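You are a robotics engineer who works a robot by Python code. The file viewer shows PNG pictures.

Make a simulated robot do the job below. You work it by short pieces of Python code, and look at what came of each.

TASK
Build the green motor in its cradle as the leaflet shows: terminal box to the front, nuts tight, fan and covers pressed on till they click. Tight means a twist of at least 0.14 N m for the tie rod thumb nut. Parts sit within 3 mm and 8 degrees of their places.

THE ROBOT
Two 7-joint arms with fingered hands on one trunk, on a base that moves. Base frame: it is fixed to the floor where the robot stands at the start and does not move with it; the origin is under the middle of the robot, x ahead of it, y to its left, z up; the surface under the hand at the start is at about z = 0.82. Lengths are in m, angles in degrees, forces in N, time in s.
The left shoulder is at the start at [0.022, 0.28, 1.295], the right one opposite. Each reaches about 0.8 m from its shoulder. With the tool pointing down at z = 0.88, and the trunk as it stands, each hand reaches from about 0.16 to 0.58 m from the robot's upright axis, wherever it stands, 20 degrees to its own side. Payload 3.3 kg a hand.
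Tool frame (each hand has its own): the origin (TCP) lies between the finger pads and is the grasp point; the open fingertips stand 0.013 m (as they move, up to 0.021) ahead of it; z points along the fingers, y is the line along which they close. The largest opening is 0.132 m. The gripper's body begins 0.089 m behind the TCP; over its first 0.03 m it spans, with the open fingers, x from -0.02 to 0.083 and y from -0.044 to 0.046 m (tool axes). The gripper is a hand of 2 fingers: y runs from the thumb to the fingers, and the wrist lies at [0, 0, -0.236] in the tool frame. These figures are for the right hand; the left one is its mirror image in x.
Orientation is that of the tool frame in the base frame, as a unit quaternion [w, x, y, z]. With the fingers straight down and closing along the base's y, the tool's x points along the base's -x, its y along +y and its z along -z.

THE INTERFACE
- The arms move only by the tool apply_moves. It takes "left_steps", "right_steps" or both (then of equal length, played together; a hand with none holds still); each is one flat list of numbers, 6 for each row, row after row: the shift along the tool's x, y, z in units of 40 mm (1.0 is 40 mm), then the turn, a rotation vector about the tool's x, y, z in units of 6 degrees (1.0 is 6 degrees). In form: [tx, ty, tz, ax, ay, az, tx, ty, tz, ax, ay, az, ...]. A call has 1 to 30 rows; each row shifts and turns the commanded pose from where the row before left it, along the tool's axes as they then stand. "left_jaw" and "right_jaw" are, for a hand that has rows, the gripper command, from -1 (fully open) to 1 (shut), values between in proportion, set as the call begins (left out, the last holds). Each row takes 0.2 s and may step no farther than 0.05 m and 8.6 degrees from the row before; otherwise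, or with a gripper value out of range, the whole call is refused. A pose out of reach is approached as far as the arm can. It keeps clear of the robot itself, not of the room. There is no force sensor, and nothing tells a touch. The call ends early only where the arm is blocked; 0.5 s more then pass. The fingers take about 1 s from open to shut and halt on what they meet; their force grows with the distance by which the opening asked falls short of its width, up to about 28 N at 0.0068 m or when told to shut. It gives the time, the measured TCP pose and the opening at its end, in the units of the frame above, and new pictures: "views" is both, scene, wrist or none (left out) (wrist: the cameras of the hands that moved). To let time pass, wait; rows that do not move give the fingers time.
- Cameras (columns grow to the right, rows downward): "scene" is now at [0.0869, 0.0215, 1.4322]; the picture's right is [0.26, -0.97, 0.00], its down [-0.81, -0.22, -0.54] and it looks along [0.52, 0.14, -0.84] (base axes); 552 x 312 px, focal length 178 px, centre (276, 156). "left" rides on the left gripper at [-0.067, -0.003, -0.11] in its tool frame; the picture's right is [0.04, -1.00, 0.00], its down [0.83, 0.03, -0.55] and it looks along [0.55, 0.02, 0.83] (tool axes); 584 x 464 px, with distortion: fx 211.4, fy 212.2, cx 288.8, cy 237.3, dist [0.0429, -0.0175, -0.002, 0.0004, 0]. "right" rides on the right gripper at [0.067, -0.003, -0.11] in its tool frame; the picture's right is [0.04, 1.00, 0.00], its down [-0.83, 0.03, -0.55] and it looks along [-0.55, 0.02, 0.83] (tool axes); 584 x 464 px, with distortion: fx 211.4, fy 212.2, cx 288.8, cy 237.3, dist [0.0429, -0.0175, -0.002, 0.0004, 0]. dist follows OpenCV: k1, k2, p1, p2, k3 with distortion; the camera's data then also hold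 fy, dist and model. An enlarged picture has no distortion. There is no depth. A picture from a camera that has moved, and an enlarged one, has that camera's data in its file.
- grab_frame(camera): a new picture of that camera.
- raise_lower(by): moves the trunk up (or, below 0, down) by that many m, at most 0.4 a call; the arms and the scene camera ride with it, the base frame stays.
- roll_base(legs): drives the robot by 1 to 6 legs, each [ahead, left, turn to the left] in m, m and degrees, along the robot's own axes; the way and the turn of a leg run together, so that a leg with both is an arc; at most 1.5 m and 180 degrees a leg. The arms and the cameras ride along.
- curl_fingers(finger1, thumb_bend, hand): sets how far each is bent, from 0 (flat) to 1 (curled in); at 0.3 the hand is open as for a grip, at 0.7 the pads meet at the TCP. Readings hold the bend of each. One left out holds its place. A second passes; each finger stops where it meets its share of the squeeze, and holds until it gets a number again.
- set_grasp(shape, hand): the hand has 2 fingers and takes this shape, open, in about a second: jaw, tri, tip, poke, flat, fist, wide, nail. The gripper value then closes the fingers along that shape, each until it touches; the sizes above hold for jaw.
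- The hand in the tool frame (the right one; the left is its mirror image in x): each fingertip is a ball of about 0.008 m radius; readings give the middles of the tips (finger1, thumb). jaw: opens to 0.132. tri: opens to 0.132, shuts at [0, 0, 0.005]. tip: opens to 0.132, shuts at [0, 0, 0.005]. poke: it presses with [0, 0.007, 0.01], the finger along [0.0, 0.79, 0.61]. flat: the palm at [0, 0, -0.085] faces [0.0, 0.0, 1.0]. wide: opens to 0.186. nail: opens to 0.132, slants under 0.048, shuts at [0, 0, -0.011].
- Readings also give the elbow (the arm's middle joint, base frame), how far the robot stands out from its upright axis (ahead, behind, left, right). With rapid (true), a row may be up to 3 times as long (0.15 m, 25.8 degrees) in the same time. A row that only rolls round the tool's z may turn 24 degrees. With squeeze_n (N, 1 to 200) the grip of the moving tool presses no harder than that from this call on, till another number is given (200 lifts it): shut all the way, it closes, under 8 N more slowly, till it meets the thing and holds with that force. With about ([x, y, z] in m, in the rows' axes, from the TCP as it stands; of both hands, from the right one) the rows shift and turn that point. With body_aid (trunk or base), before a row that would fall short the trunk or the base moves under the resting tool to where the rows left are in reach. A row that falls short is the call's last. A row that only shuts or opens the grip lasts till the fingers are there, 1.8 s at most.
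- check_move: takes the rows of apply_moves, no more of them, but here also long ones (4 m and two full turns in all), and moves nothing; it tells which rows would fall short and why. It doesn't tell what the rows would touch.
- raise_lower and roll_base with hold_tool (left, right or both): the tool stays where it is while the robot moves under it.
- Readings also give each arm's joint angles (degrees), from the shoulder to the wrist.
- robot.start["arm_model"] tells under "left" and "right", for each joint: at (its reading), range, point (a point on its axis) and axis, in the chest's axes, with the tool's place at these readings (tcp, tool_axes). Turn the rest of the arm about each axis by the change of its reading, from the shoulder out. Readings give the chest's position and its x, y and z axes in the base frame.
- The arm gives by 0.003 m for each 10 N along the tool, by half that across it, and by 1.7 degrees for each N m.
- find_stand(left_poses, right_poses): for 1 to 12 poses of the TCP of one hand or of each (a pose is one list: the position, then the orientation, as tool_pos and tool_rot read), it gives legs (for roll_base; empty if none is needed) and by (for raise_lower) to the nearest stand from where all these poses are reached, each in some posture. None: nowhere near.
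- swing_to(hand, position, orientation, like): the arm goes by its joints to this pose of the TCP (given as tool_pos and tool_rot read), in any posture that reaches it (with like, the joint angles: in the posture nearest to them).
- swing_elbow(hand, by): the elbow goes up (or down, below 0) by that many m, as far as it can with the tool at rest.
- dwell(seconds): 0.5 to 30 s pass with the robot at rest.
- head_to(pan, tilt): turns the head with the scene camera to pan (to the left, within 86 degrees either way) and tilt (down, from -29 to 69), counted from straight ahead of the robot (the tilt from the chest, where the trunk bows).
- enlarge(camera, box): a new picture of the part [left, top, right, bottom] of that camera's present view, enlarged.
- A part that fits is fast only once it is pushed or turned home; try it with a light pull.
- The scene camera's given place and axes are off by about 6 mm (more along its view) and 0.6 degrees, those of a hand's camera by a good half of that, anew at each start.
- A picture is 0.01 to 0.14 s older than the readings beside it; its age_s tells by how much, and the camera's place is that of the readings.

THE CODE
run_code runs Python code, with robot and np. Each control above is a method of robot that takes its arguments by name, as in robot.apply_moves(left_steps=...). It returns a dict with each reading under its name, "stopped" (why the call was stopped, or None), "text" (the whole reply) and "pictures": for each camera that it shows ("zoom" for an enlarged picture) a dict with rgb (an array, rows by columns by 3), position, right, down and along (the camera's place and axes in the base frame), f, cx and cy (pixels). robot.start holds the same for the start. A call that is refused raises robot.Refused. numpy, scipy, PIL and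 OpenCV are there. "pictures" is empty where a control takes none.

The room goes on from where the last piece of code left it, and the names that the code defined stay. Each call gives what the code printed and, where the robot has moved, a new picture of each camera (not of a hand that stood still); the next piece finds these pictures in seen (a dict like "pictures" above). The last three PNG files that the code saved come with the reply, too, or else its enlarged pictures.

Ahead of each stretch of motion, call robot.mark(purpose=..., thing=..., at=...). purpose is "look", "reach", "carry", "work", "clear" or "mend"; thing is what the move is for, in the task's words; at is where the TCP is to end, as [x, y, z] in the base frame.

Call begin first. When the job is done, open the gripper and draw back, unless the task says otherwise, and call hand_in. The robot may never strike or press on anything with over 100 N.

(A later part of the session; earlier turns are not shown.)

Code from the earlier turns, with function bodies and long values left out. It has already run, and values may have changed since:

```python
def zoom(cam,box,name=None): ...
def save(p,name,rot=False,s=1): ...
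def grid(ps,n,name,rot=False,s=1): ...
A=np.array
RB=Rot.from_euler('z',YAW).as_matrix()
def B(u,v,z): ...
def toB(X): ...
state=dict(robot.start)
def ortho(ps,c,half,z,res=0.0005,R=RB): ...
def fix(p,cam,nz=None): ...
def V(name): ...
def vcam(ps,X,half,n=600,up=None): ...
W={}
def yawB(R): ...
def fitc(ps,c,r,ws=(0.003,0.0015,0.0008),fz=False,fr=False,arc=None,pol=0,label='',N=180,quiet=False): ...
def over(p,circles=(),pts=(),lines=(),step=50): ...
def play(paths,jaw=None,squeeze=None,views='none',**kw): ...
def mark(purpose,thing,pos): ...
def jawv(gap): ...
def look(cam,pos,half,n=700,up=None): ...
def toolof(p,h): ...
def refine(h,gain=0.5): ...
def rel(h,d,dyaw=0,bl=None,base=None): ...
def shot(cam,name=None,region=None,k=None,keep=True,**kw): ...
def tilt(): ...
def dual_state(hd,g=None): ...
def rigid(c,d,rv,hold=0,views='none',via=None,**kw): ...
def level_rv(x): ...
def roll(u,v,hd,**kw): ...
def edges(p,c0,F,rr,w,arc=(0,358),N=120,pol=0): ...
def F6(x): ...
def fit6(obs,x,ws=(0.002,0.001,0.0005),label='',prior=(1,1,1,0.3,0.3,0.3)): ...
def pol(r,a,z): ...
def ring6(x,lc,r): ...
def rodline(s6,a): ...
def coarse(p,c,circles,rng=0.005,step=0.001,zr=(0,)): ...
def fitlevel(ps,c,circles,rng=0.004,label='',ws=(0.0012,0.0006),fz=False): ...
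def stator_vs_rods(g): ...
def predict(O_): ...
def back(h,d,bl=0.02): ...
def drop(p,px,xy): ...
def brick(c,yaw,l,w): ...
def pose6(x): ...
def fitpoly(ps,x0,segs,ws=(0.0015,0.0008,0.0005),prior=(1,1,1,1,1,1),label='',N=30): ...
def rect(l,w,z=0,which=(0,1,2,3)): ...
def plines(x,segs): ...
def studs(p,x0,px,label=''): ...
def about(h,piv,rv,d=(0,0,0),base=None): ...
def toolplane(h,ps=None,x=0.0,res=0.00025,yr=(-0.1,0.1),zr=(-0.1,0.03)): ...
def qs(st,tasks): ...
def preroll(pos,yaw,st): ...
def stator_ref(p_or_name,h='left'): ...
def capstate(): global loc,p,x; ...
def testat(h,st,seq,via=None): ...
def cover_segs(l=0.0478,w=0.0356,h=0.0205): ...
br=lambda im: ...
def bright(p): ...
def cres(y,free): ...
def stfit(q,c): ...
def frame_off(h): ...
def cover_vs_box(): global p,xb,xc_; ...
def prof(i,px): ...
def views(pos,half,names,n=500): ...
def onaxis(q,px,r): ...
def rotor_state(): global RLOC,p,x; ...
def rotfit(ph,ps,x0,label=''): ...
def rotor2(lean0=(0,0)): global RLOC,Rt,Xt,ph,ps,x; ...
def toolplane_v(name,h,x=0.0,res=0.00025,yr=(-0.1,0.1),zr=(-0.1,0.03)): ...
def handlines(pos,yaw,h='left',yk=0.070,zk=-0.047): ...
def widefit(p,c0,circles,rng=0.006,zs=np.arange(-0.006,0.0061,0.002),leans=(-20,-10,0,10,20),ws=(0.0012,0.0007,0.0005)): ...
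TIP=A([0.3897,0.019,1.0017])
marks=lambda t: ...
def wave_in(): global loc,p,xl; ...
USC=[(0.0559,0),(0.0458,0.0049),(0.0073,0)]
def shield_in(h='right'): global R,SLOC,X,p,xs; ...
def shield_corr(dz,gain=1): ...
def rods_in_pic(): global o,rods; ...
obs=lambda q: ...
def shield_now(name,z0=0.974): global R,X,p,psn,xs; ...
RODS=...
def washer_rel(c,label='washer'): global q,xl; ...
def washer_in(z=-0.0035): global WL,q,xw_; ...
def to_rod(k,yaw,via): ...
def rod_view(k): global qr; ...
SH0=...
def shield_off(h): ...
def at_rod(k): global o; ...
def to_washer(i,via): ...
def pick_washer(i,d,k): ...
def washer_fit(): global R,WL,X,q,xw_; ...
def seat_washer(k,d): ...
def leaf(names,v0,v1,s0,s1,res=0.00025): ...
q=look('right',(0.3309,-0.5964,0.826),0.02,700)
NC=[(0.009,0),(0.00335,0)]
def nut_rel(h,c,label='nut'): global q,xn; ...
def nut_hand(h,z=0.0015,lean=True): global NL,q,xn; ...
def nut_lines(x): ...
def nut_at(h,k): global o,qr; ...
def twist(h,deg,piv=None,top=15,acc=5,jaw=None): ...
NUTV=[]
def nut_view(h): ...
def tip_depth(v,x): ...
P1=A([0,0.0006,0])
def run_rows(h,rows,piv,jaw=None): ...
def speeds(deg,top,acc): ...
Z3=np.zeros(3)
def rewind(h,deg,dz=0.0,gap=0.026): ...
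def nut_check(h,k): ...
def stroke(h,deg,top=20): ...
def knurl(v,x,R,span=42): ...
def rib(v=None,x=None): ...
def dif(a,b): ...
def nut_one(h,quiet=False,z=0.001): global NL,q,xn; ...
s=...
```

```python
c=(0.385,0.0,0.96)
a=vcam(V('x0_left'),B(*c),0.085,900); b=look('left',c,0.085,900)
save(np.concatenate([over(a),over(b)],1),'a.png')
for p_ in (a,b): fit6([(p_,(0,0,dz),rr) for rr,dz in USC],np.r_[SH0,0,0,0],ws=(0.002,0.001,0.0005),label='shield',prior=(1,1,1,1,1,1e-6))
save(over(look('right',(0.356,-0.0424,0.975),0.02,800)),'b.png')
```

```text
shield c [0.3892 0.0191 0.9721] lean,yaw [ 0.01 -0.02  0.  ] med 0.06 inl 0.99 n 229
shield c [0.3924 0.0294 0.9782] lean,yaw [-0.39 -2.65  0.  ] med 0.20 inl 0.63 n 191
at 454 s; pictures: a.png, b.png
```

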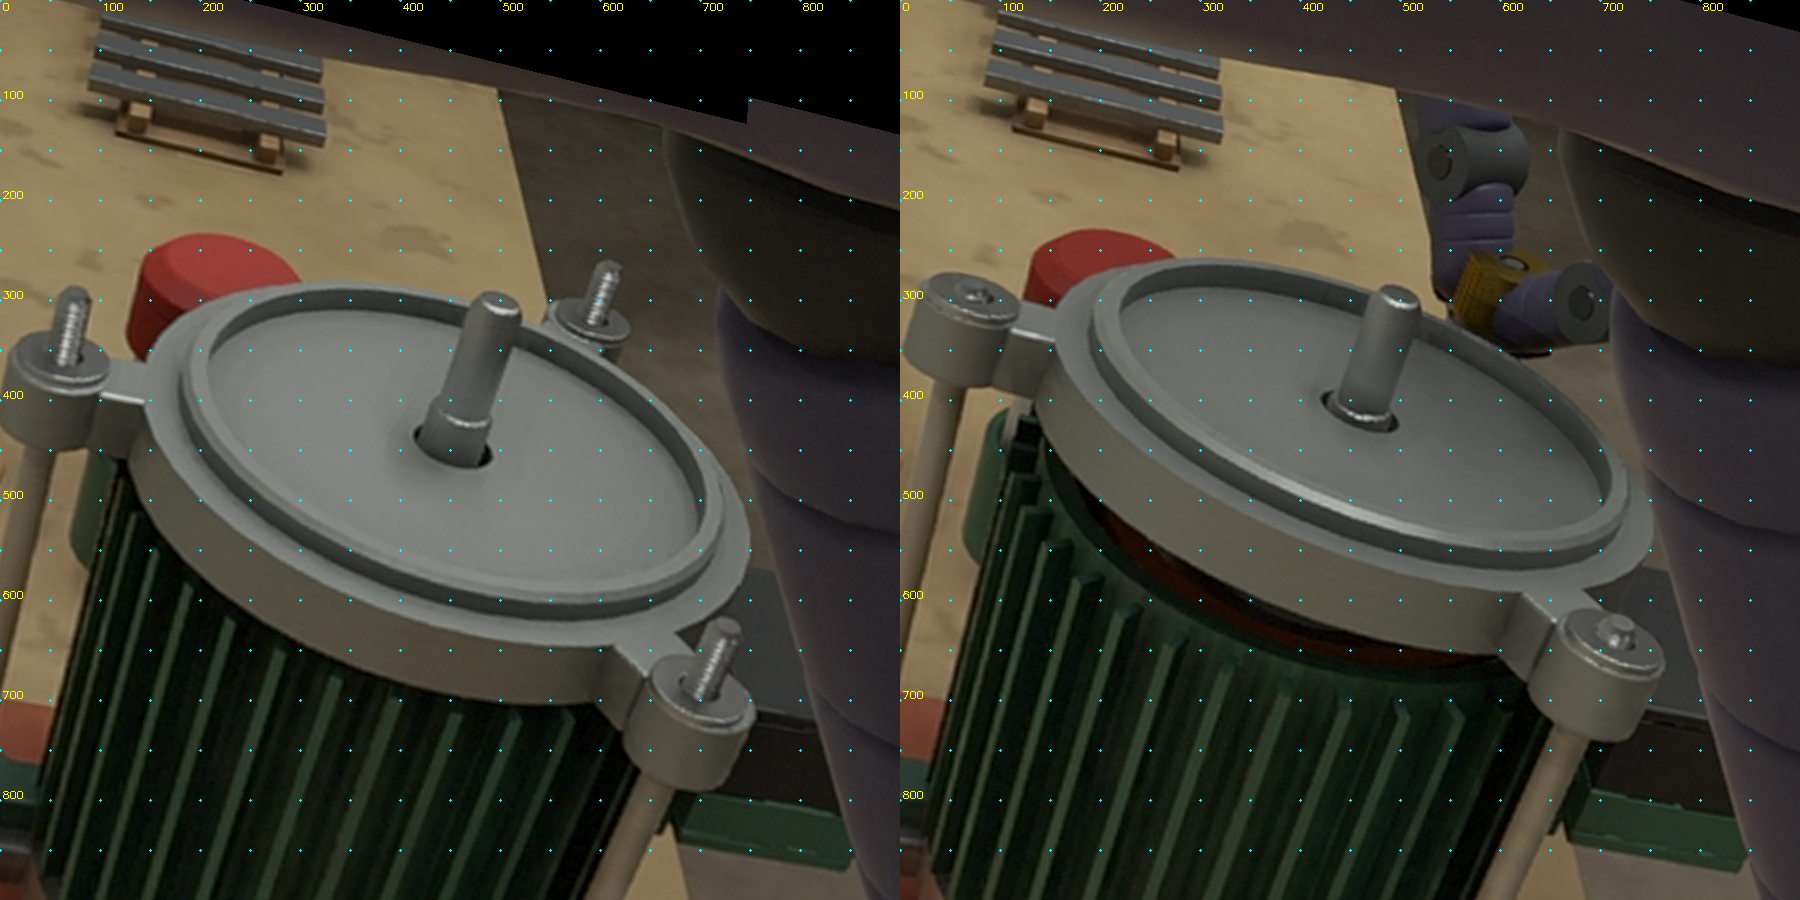

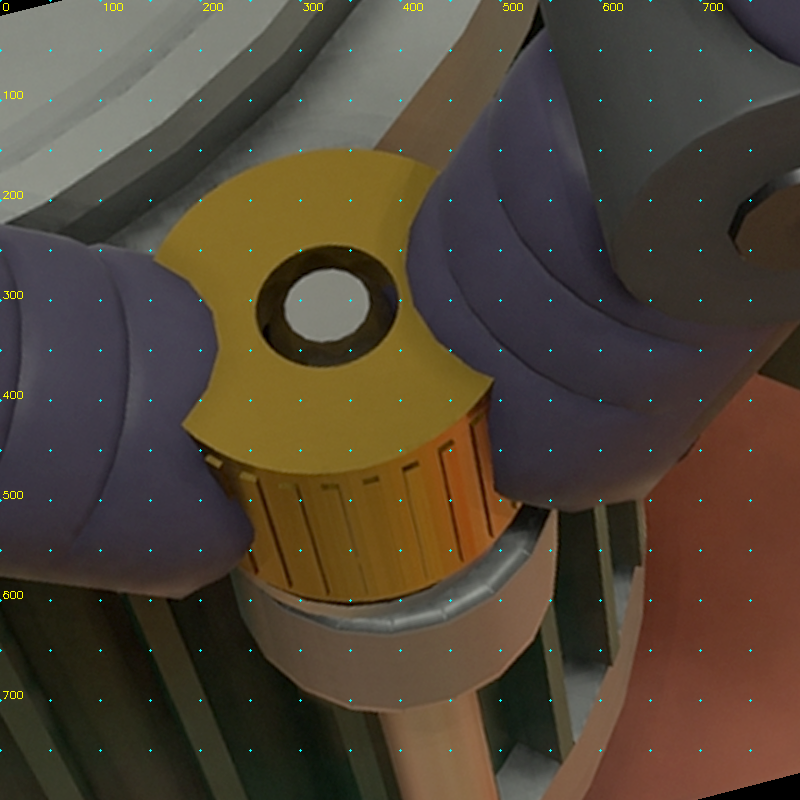

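```python
mark('mend','thumb nut',(0.356,-0.0424,0.986))
run_rows('right',[(Z3,-a) for a in (3,5,7,8,8,8,8,8,7,5,3)],NL*[1,1,0]); nut_one('right')
def side(name='a.png'):
    b=look('left',c,0.085,900); save(np.concatenate([over(a),over(b)],1),name); return b
b=side()
```

```text
STOPPED: stopped in row 9 (right hand): the arm was blocked; the commanded pose is now the measured one
t: 455.9
left_tool_pos: [0.3779, 0.3737, 1.041]
left_tool_rot: [0.0, 0.818, -0.576, -0.001]
left_finger_gap: 0.0245
left_shape: nail
left_bend: [0.67, 0.51]
left_fingertips: [[0.0004, 0.0213, -0.0115], [0.0004, -0.0219, -0.0114]]
left_joint angles: [124.9, 49.5, -121.9, 130.6, -72.6, 13.3, 4.1]
left_elbow: [0.2718, 0.5375, 1.3989]
right_tool_pos: [0.3525, 0.0516, 0.9987]
right_tool_rot: [0.0, 0.739, -0.674, -0.004]
right_finger_gap: 0.0009
right_shape: jaw
right_bend: [0.71, 0.78]
right_fingertips: [[-0.0006, 0.0067, 0.0036], [-0.0006, 0.0046, -0.0034]]
right_joint angles: [112.0, -12.6, -108.7, 105.6, -61.4, 14.2, 25.8]
right_elbow: [0.3828, -0.1392, 1.3861]
right joints allow a turn about the tool's z of: [150.0, -60.0]
trunk travel left (down, up): [-0.576, 0.185]
robot x, y, heading: [0.0918, 0.0387, 2.6]
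stands out: [0.375, 0.301, 0.559, 0.34]
chest position: [0.0952, 0.0431, 1.2936]
chest axes: [[0.9989, 0.0459, -0.0097], [-0.0459, 0.9989, -0.0016], [0.0096, 0.002, 1.0]]
head pan, tilt: [14.9, 57.0]
stopped in row 9 (right hand): the arm was blocked; the commanded pose is now the measured one
right err mm [0. 0. 0.] deg [0. 0. 0.]
right B [ 0.3539 -0.0408  0.9987] yaw 80.37 lean [-0.25  0.39] gap 0.0009 q [ 112.  -13. -109.  106.  -61.   14.   26.] tips [-0.0006  0.0067  0.0036 -0.0006  0.0046 -0.0034] t 455.9
nut c [ 0.3454 -0.0401  1.0035] lean,yaw [ 0.   -0.01 -0.  ] med 0.13 inl 0.82 n 137
   in tool [ 0.0015  0.0093 -0.0052] gap 0.0009 depth 0.84 yaw 80.3
ribs: in tool 3.6  on bench 8.6 (mod 12)  l/r 1.6 5.6
at 457 s; pictures: scene, right, a.png
```

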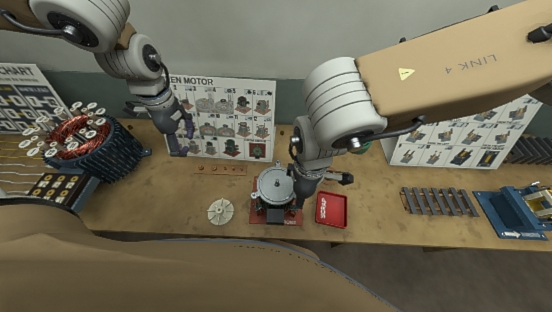

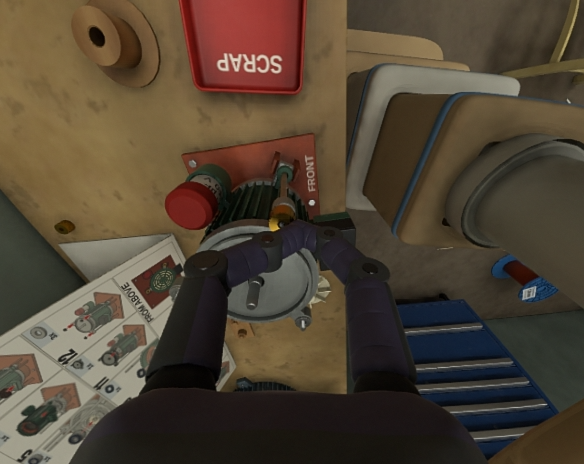

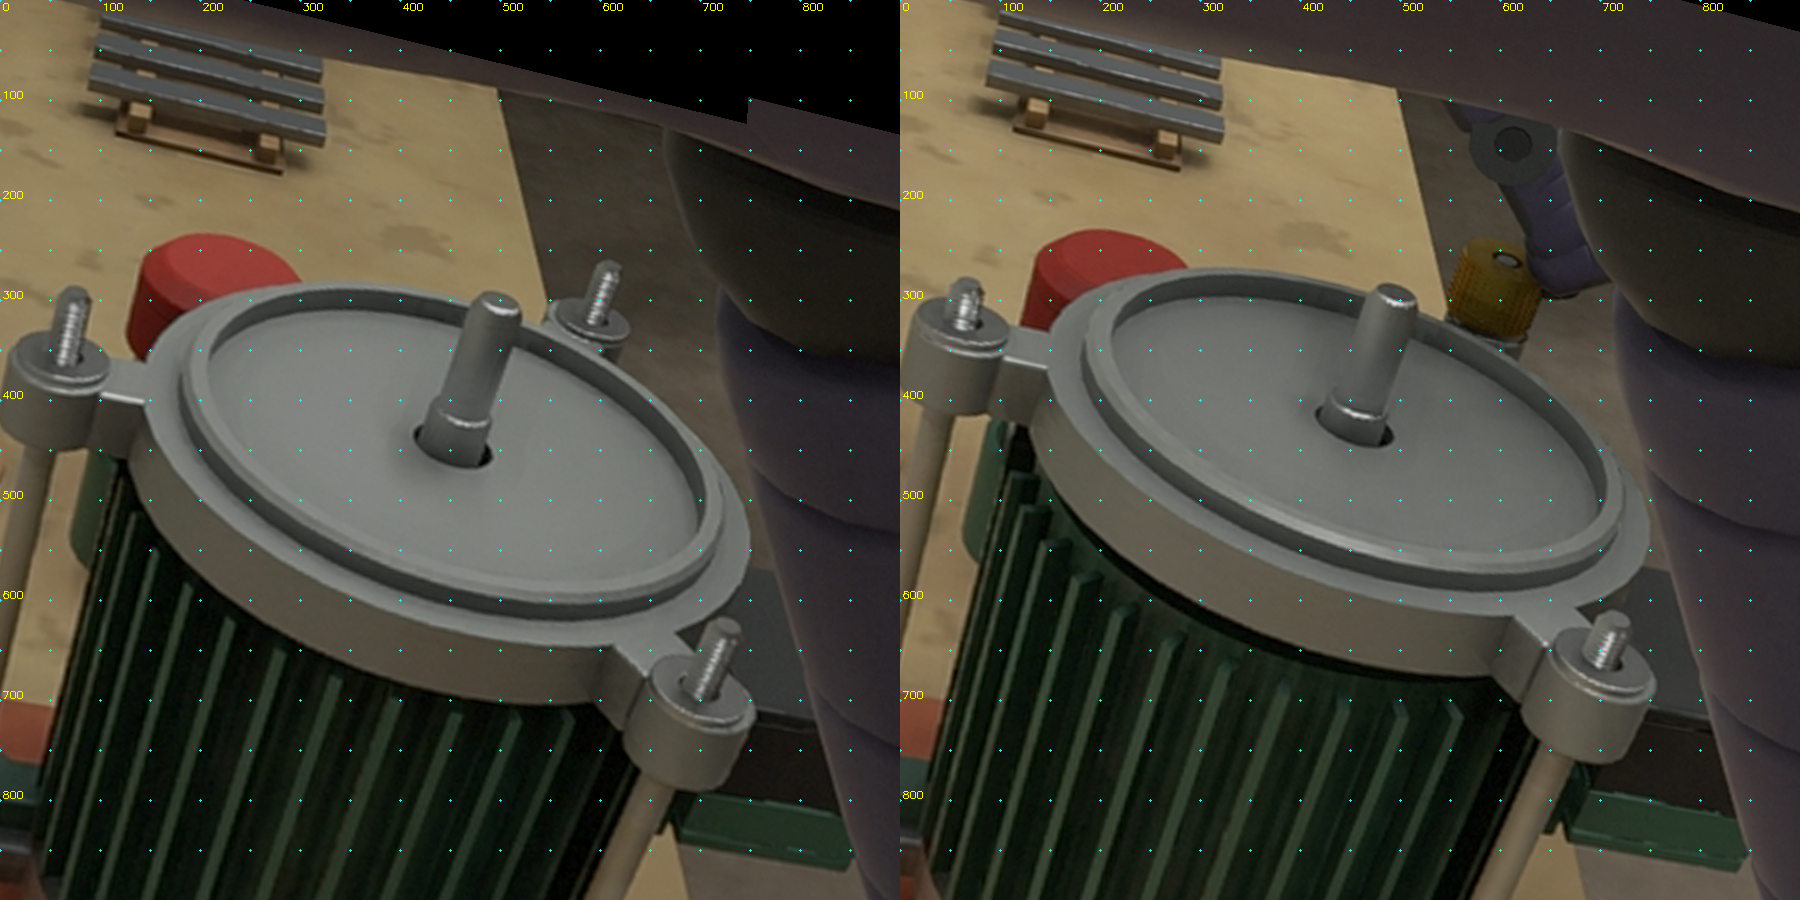

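```python
mark('mend','thumb nut',(0.3555,-0.042,0.9895))
play({'right':[rel('right',(0.0007,-0.0005,0.003)),rel('right',(0.0014,-0.001,0.004))]+[rel('right',(0.0014,-0.001,0.004))]*2},jaw={'right':jawv(0.027)},squeeze=10)
def nut_one(h,z=0.001,box=None):
    """everything from one enlarged picture"""
    global xn,NL,q
    raw=zoom(h,box or ([256,206,322,264] if z<0.006 else [252,190,326,254])); X,R=toolof(raw,h); X=toB(X); pf=fix(raw,h)
    t=A(state[h+'_fingertips']); c=X+toB(R@A([0,t[:,1].mean(),z]))
    q=vcam([pf],B(*c),0.017,700); c=coarse(q,c,NC,rng=0.004,step=0.0005)
    xn=fit6([(q,(0,0,0),0.009),(q,(0,0,0),0.00335)],np.r_[c,0,0,0],ws=(0.001,0.0005,0.0003),label='nut',prior=(1,1,1,1e-3,1e-3,1e-6))
    NL=R.T@RB@(xn[:3]-X)
    v=vcam([pf],B(*(xn[:3]-[0,0,0.004])),0.014,600,up=R@A([-1,0,-1.]) if h=='right' else R@A([1,0,-1.])); NUTV.append(v)
    dep=tip_depth(v,xn); print('   in tool',NL,'gap',state[h+'_finger_gap'],'depth %.2f'%(dep*1e3),'yaw %.1f'%yawB(R)); rib(v,xn); return dep
nut_one('right',z=0.0165); save(over(q,lines=nut_lines(xn)),'b.png'); b=side()
```

```text
right err mm [ 1.44 -0.38 -3.6 ] deg [-0.17 -0.38 -0.16]
right B [ 0.3568 -0.0422  0.9991] yaw 80.21 lean [0.13 0.22] gap 0.0269 q [ 112.  -12. -109.  106.  -62.   14.   26.] tips [-0.0002  0.0214  0.0045  0.0002 -0.0219  0.005 ] t 458.1
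nut c [ 0.3556 -0.0422  0.9863] lean,yaw [ 0.01  0.01 -0.  ] med 0.01 inl 0.99 n 229
   in tool [0.0002 0.0014 0.014 ] gap 0.0269 depth 0.06 yaw 80.2
ribs: in tool 11.5  on bench 9.8 (mod 12)  l/r 11.1 11.8
at 458 s; pictures: scene, right, b.png, a.png
```

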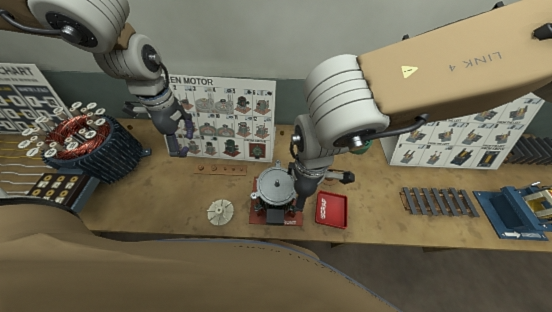

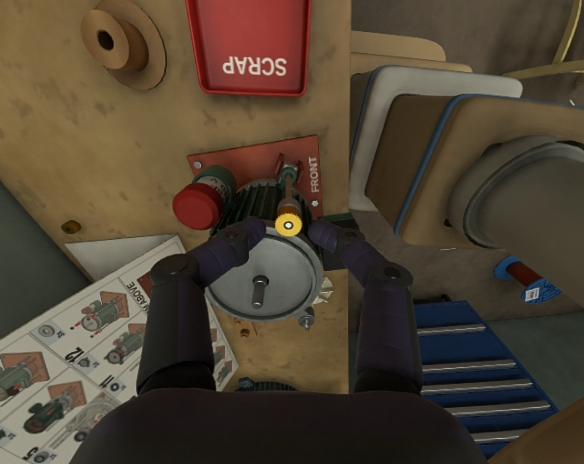

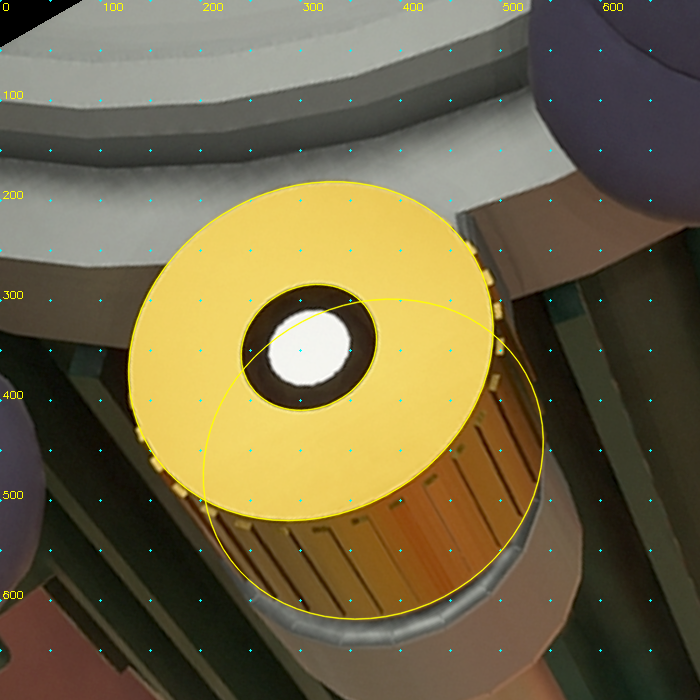

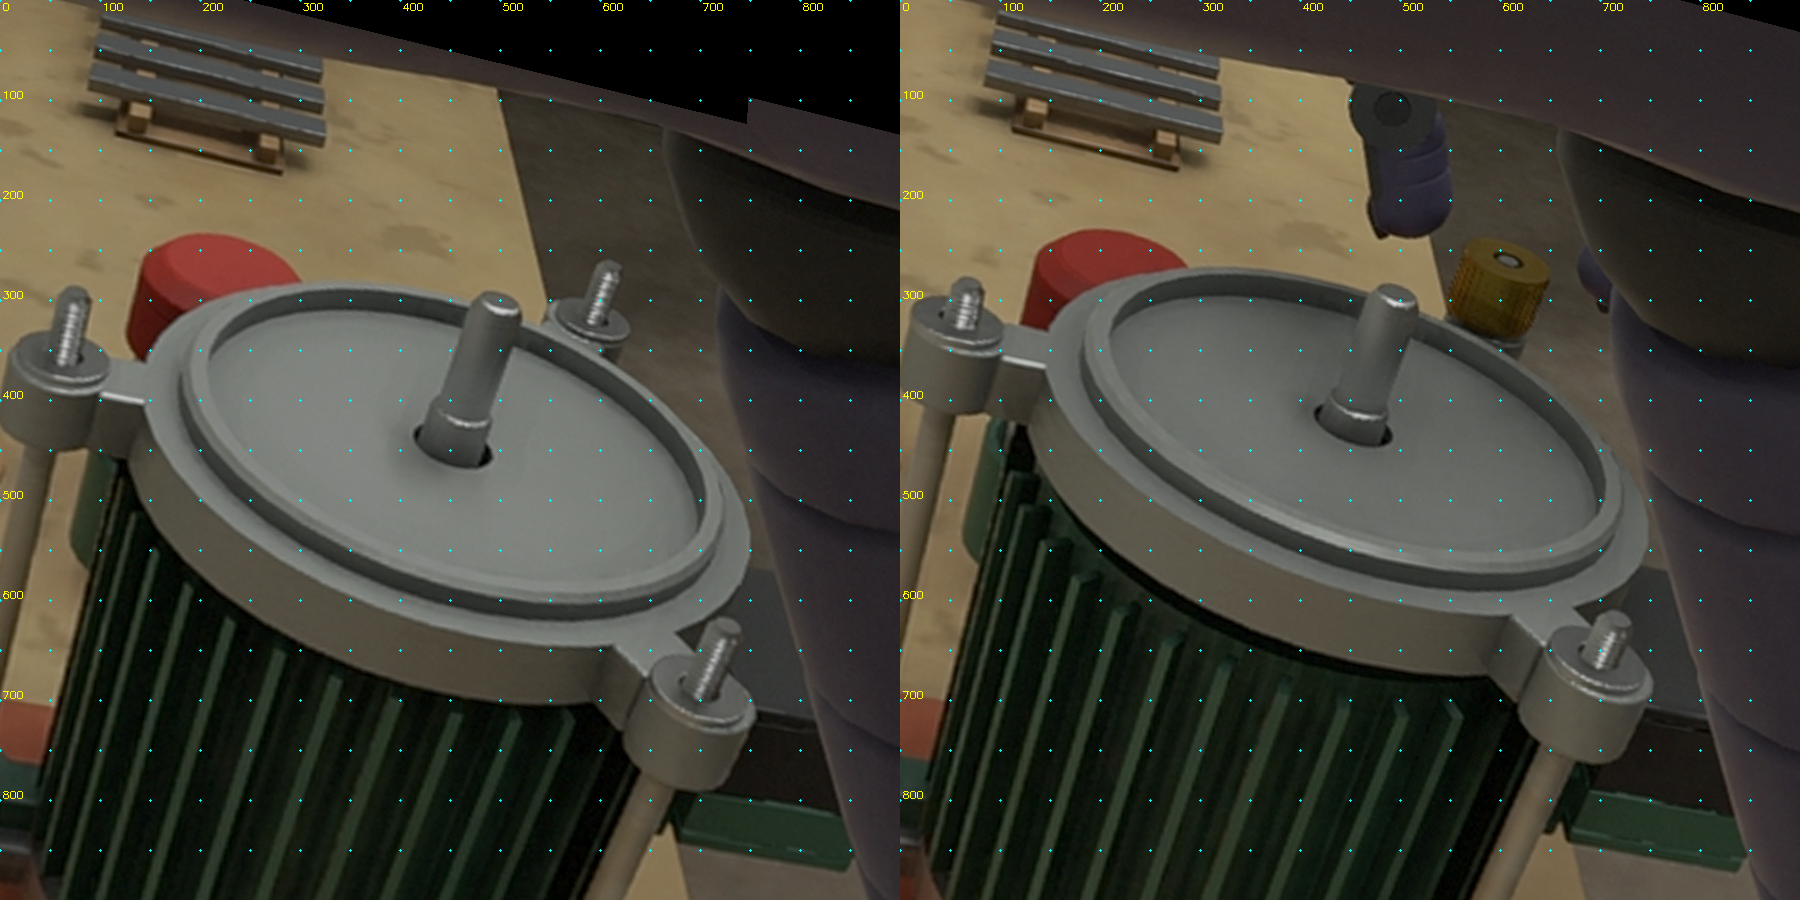

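```python
s=(NL-P1)*[1,1,0]; dz=NL[2]-0.0026
run_rows('right',[(s*0.5+[0,0,dz*f],0) if i<2 else (A([0,0,dz*f]),0) for i,f in enumerate((0.25,0.35,0.25,0.15))],P1); nut_one('right',z=0.003)
if abs(NL[0])<0.0025 and abs(NL[1])<0.003 and 0.001<NL[2]<0.004:
    s=(NL-P1)*[0.6,0.6,0]
    run_rows('right',[(s,0)]+[(Z3,0)]*4+[(Z3,-a) for a in speeds(178,12,4)],P1,jaw=1); nut_one('right',z=0.003); print(state['right_fingertips'])
b=side(); save(NUTV[-1]['rgb'],'b.png')
```

```text
right err mm [ 2.52 -0.06 -2.76] deg [-0.17 -0.38 -0.16]
right B [ 0.357  -0.0418  0.9885] yaw 80.21 lean [0.13 0.22] gap 0.0258 q [ 111.  -13. -110.  105.  -61.   13.   26.] tips [-0.0002  0.0214  0.0045  0.0002 -0.0219  0.005 ] t 459.2
nut c [ 0.3561 -0.0428  0.9854] lean,yaw [0. 0. 0.] med 0.00 inl 0.99 n 234
   in tool [-0.0003  0.0012  0.0031] gap 0.0258 depth 0.06 yaw 80.2
ribs: in tool 11.9  on bench 9.9 (mod 12)  l/r 11.6 0.2
right err mm [ 3.99 -0.19  5.13] deg [-0.08 -0.73 -0.35]
right B [ 0.3569 -0.0415  0.9964] yaw -101.98 lean [0.49 0.3 ] gap 0.0092 q [ 117.  -14. -114.  107.  -53.   15. -149.] tips [ 0.0001  0.0077  0.0027  0.0001 -0.0071  0.0015] t 464.4
nut c [ 0.3557 -0.0342  0.9966] lean,yaw [ 0. -0. -0.] med 0.10 inl 0.93 n 152
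   in tool [ 0.0059 -0.0025 -0.0017] gap 0.0092 depth -0.28 yaw -101.9
ribs: in tool 6.5  on bench 0.3 (mod 12)  l/r 4.0 9.0
[[0.0001, 0.0077, 0.0027], [0.0001, -0.0071, 0.0015]]
at 465 s; pictures: scene, right, a.png, b.png
```

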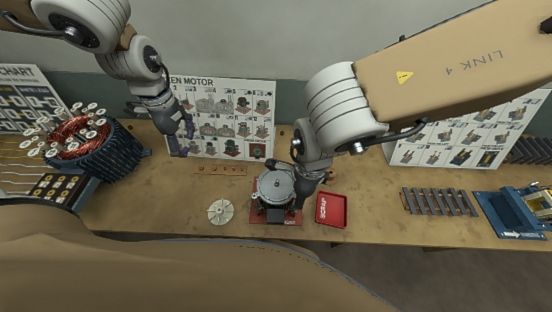

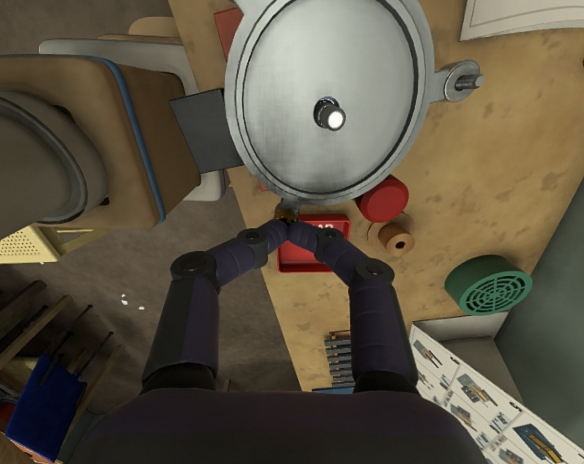

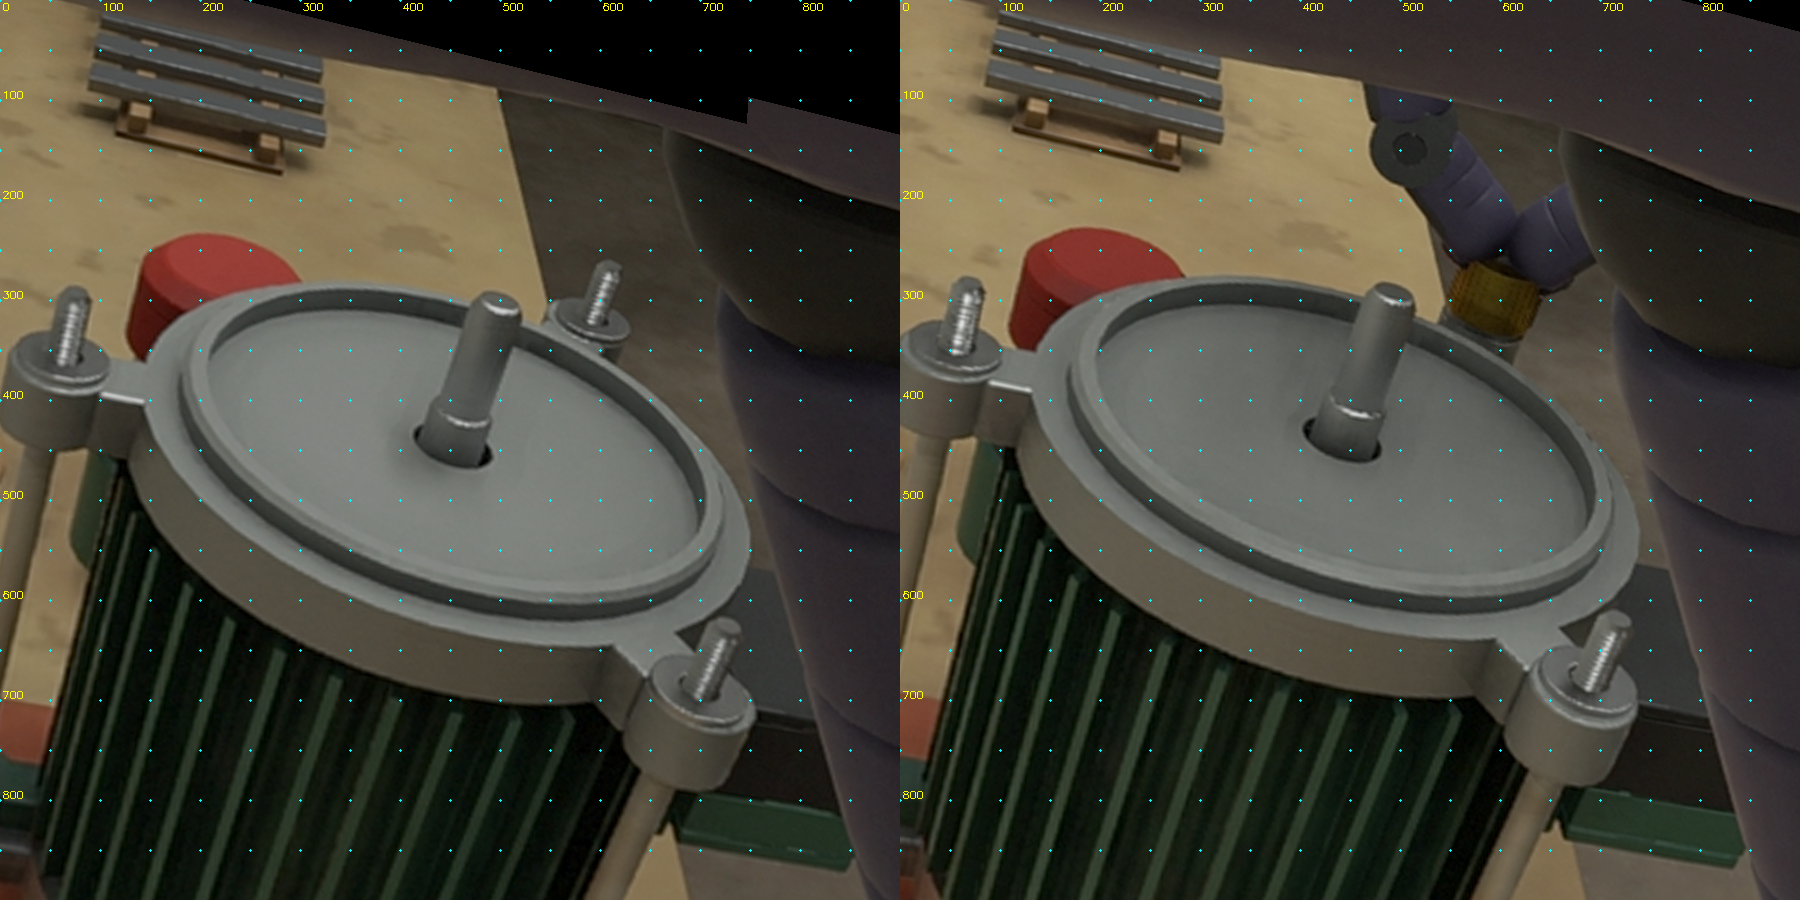

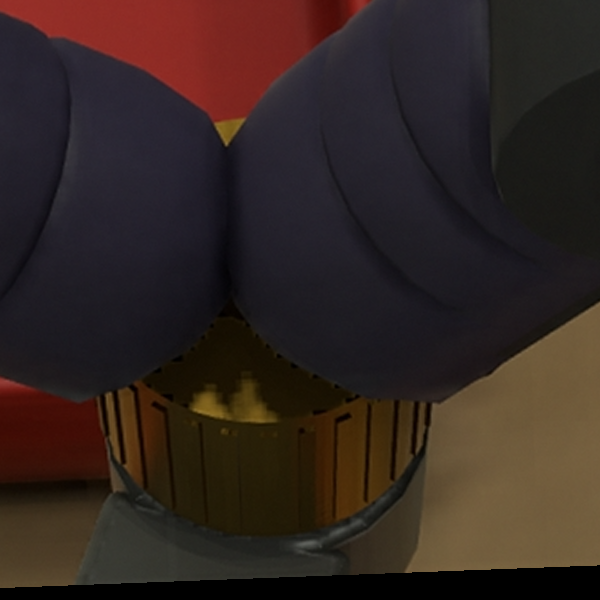

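```python
mark('clear','thumb nut',(0.357,-0.042,1.03))
play({'right':[rel('right',(0,0,z_)) for z_ in (0.008,0.018,0.03,0.038,0.042)]},jaw={'right':jawv(0.032)})
refine('right',1.0)
shot('right','x1_right')
p_=vcam(V('x1_right'),B(*SH0),0.09,1000)
x=fit6([(p_,(0,0,dz),rr) for rr,dz in USC],np.r_[SH0,0,0,0],ws=(0.002,0.001,0.0005),label='shield',prior=(1,1,1,1,1,1e-6))
qn=look('right',(0.356,-0.0424,0.984),0.016,600); xn=fitlevel([qn],A([0.3556,-0.0422,0.9865]),NC,rng=0.003,label='nut',ws=(0.001,0.0005,0.0003)); print('depth',tip_depth(qn,xn))
save(over(p_),'a.png'); save(over(qn),'b.png')
```

```text
right err mm [ 2.55 -0.95 -3.07] deg [-0.17 -0.38 -0.11]
right B [ 0.3555 -0.0422  1.0302] yaw -101.74 lean [0.13 0.22] gap 0.0326 q [ 122.  -12. -110.  108.  -55.   20. -149.] tips [ 0.0001  0.0236  0.0055  0.0008 -0.0248  0.0057] t 466.4
locate x1_right feat 685 pts 304 nz(B mm) [0.08 0.79 0.26] [-0.05 -0.01 -0.09] sd [0.15 0.17 0.13 0.02 0.02 0.01]
shield c [0.3907 0.02   0.9719] lean,yaw [0.02 0.29 0.  ] med 0.05 inl 0.99 n 275
nut c [ 0.3563 -0.0423  0.9861] lean,yaw [-0.  0.  0.] med 0.01 inl 0.99 n 234
depth 0.0005599999999999859
at 466 s; pictures: scene, right, a.png, b.png
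```

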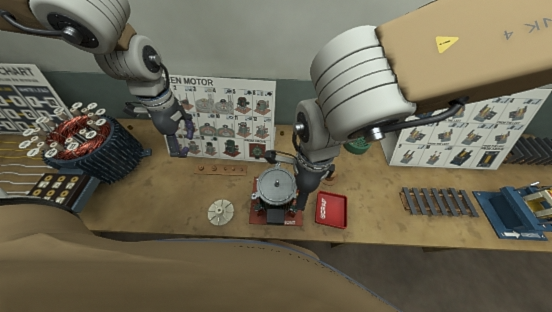

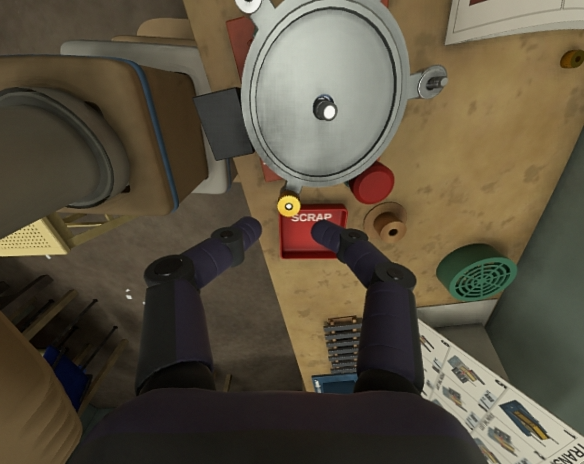

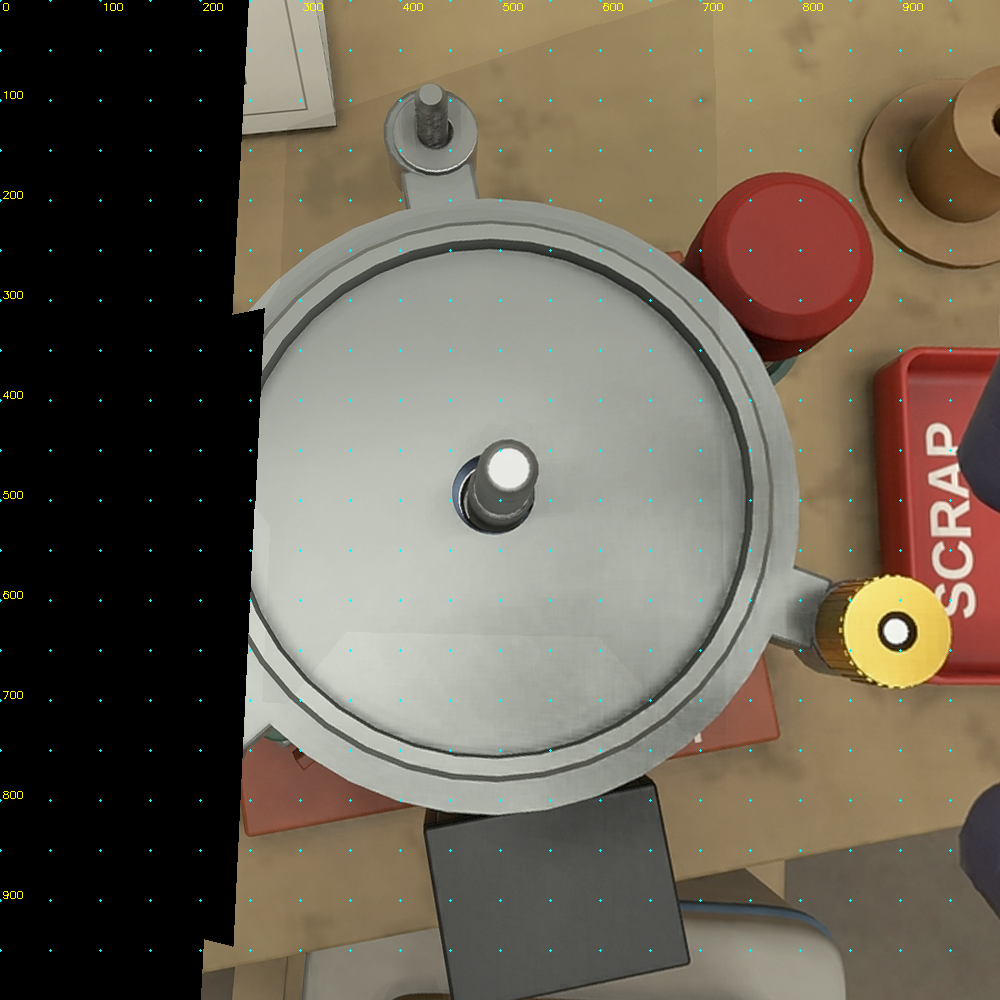

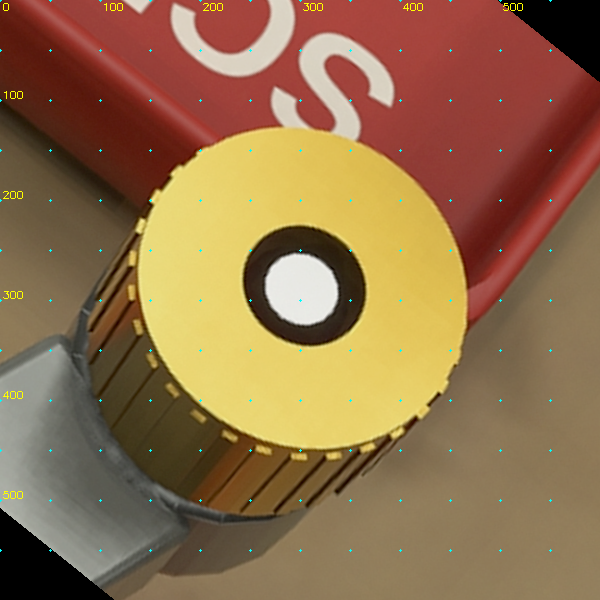

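```python
vs=V('x1_right')
pb=vcam(vs,B(*RODS['B']),0.015,600); xb=fitc([pb],RODS['B'],0.002,ws=(0.0012,0.0005),fz=True,fr=True,label='rod B')
pr=vcam(vs,B(*RODS['R']),0.015,600); xr=fitc([pr],RODS['R'],0.002,ws=(0.0012,0.0005),fz=True,fr=True,label='rod R')
pt=vcam(vs,B(*TIP),0.015,600); xt=fitc([pt],TIP,0.00375,ws=(0.0012,0.0005),fz=True,fr=True,label='shaft')
fo=(xb[:3]-RODS['B']+xr[:3]-RODS['R'])/2; print('frame',fo,'shield shift',x[:3]-SH0-fo,'shaft shift',xt[:3]-TIP-fo)
print(RODS, (RODS['L']+RODS['B']+RODS['R'])/3)
pc=vcam(vs,B(0.43,-0.049,0.962),0.025,600); fitc([pc],(0.430,-0.049,0.962),0.0135,ws=(0.003,0.0015,0.0008),fz=True,label='red cap')
o1=ortho(vs,(0.36,0.0),(0.12,0.11),0.944,res=0.00025); o0=ortho(V('x0_left'),(0.36,0.0),(0.12,0.11),0.944,res=0.00025)
save(o1,'a.png'); grid([over(pb,[xb]),over(pr,[xr]),over(pt,[xt])],3,'b.png')
```

```text
rod B c [0.4599 0.0209 0.9859] dia 0.0040 med 0.01 inl 1.00 n 178
rod R c [ 0.3562 -0.0416  0.986 ] dia 0.0040 med 0.12 inl 1.00 n 177
shaft c [0.3899 0.0181 1.0017] dia 0.0075 med 0.12 inl 0.74 n 166
frame [0.0005 0.0005 0.    ] shield shift [ 0.0008  0.0006 -0.    ] shaft shift [-0.0004 -0.0014  0.    ]
{'L': array([0.3526, 0.0784, 0.9861]), 'B': array([0.4591, 0.0208, 0.9859]), 'R': array([ 0.356 , -0.0424,  0.986 ])} [0.3892 0.0189 0.986 ]
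red cap c [ 0.4319 -0.0489  0.962 ] dia 0.0293 med 0.27 inl 0.54 n 161
at 466 s; pictures: a.png, b.png
```

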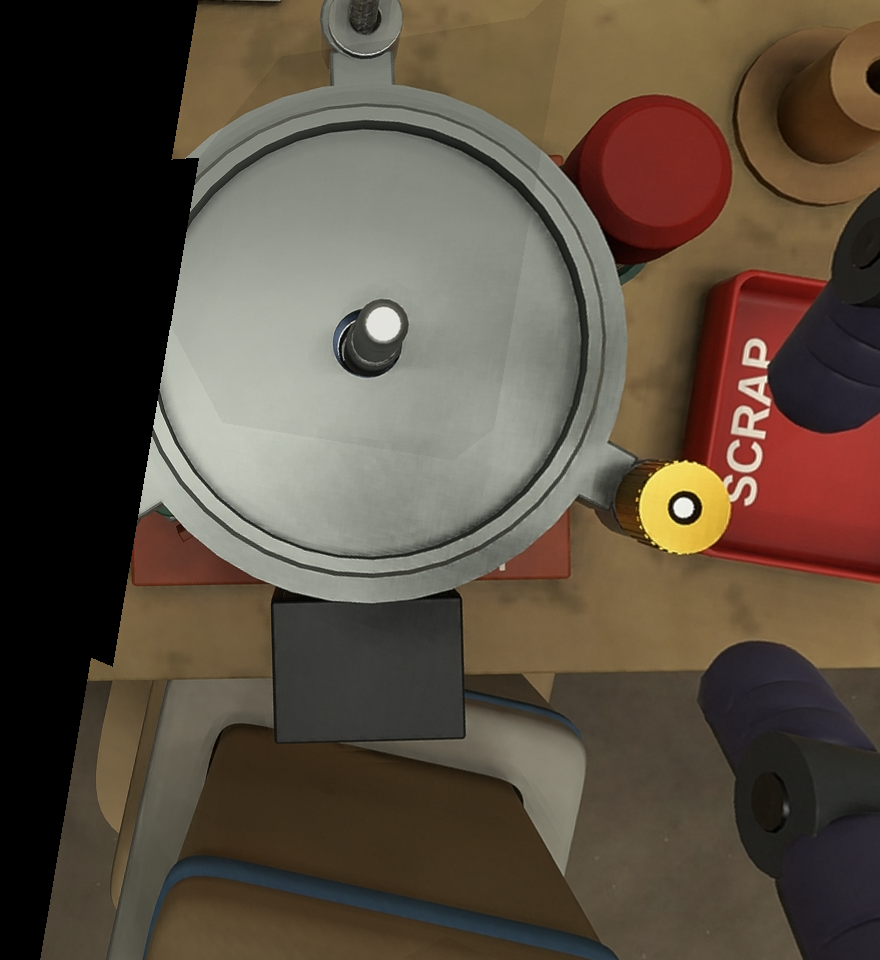

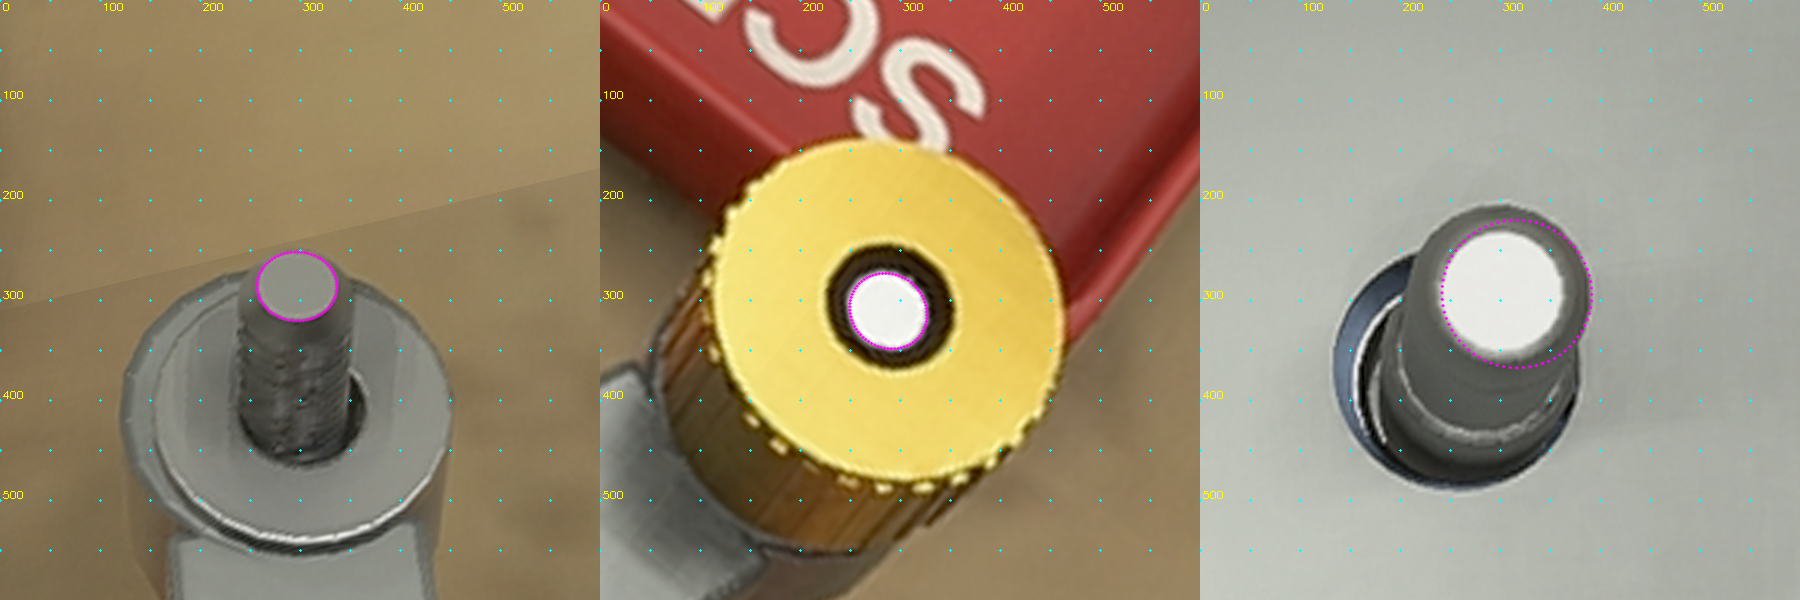

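```python
SH0=A([0.3901,0.0195,0.9719])
qs_=[look('right',(0.70,0.02,0.85),0.09,800)]+[vcam(V(n),B(0.70,0.02,0.85),0.09,800) for n in ['u2_right','w2_left','h1_right']]
W['n2']=qs_
print([np.round(toB(p['position']),3) for p in qs_])
grid([over(p) for p in qs_],2,'a.png')
```

```text
[array([0.368, 0.029, 1.143]), array([0.314, 0.023, 1.082]), array([0.342, 0.025, 1.104]), array([ 0.634, -0.186,  1.078])]
at 466 s; pictures: a.png
```

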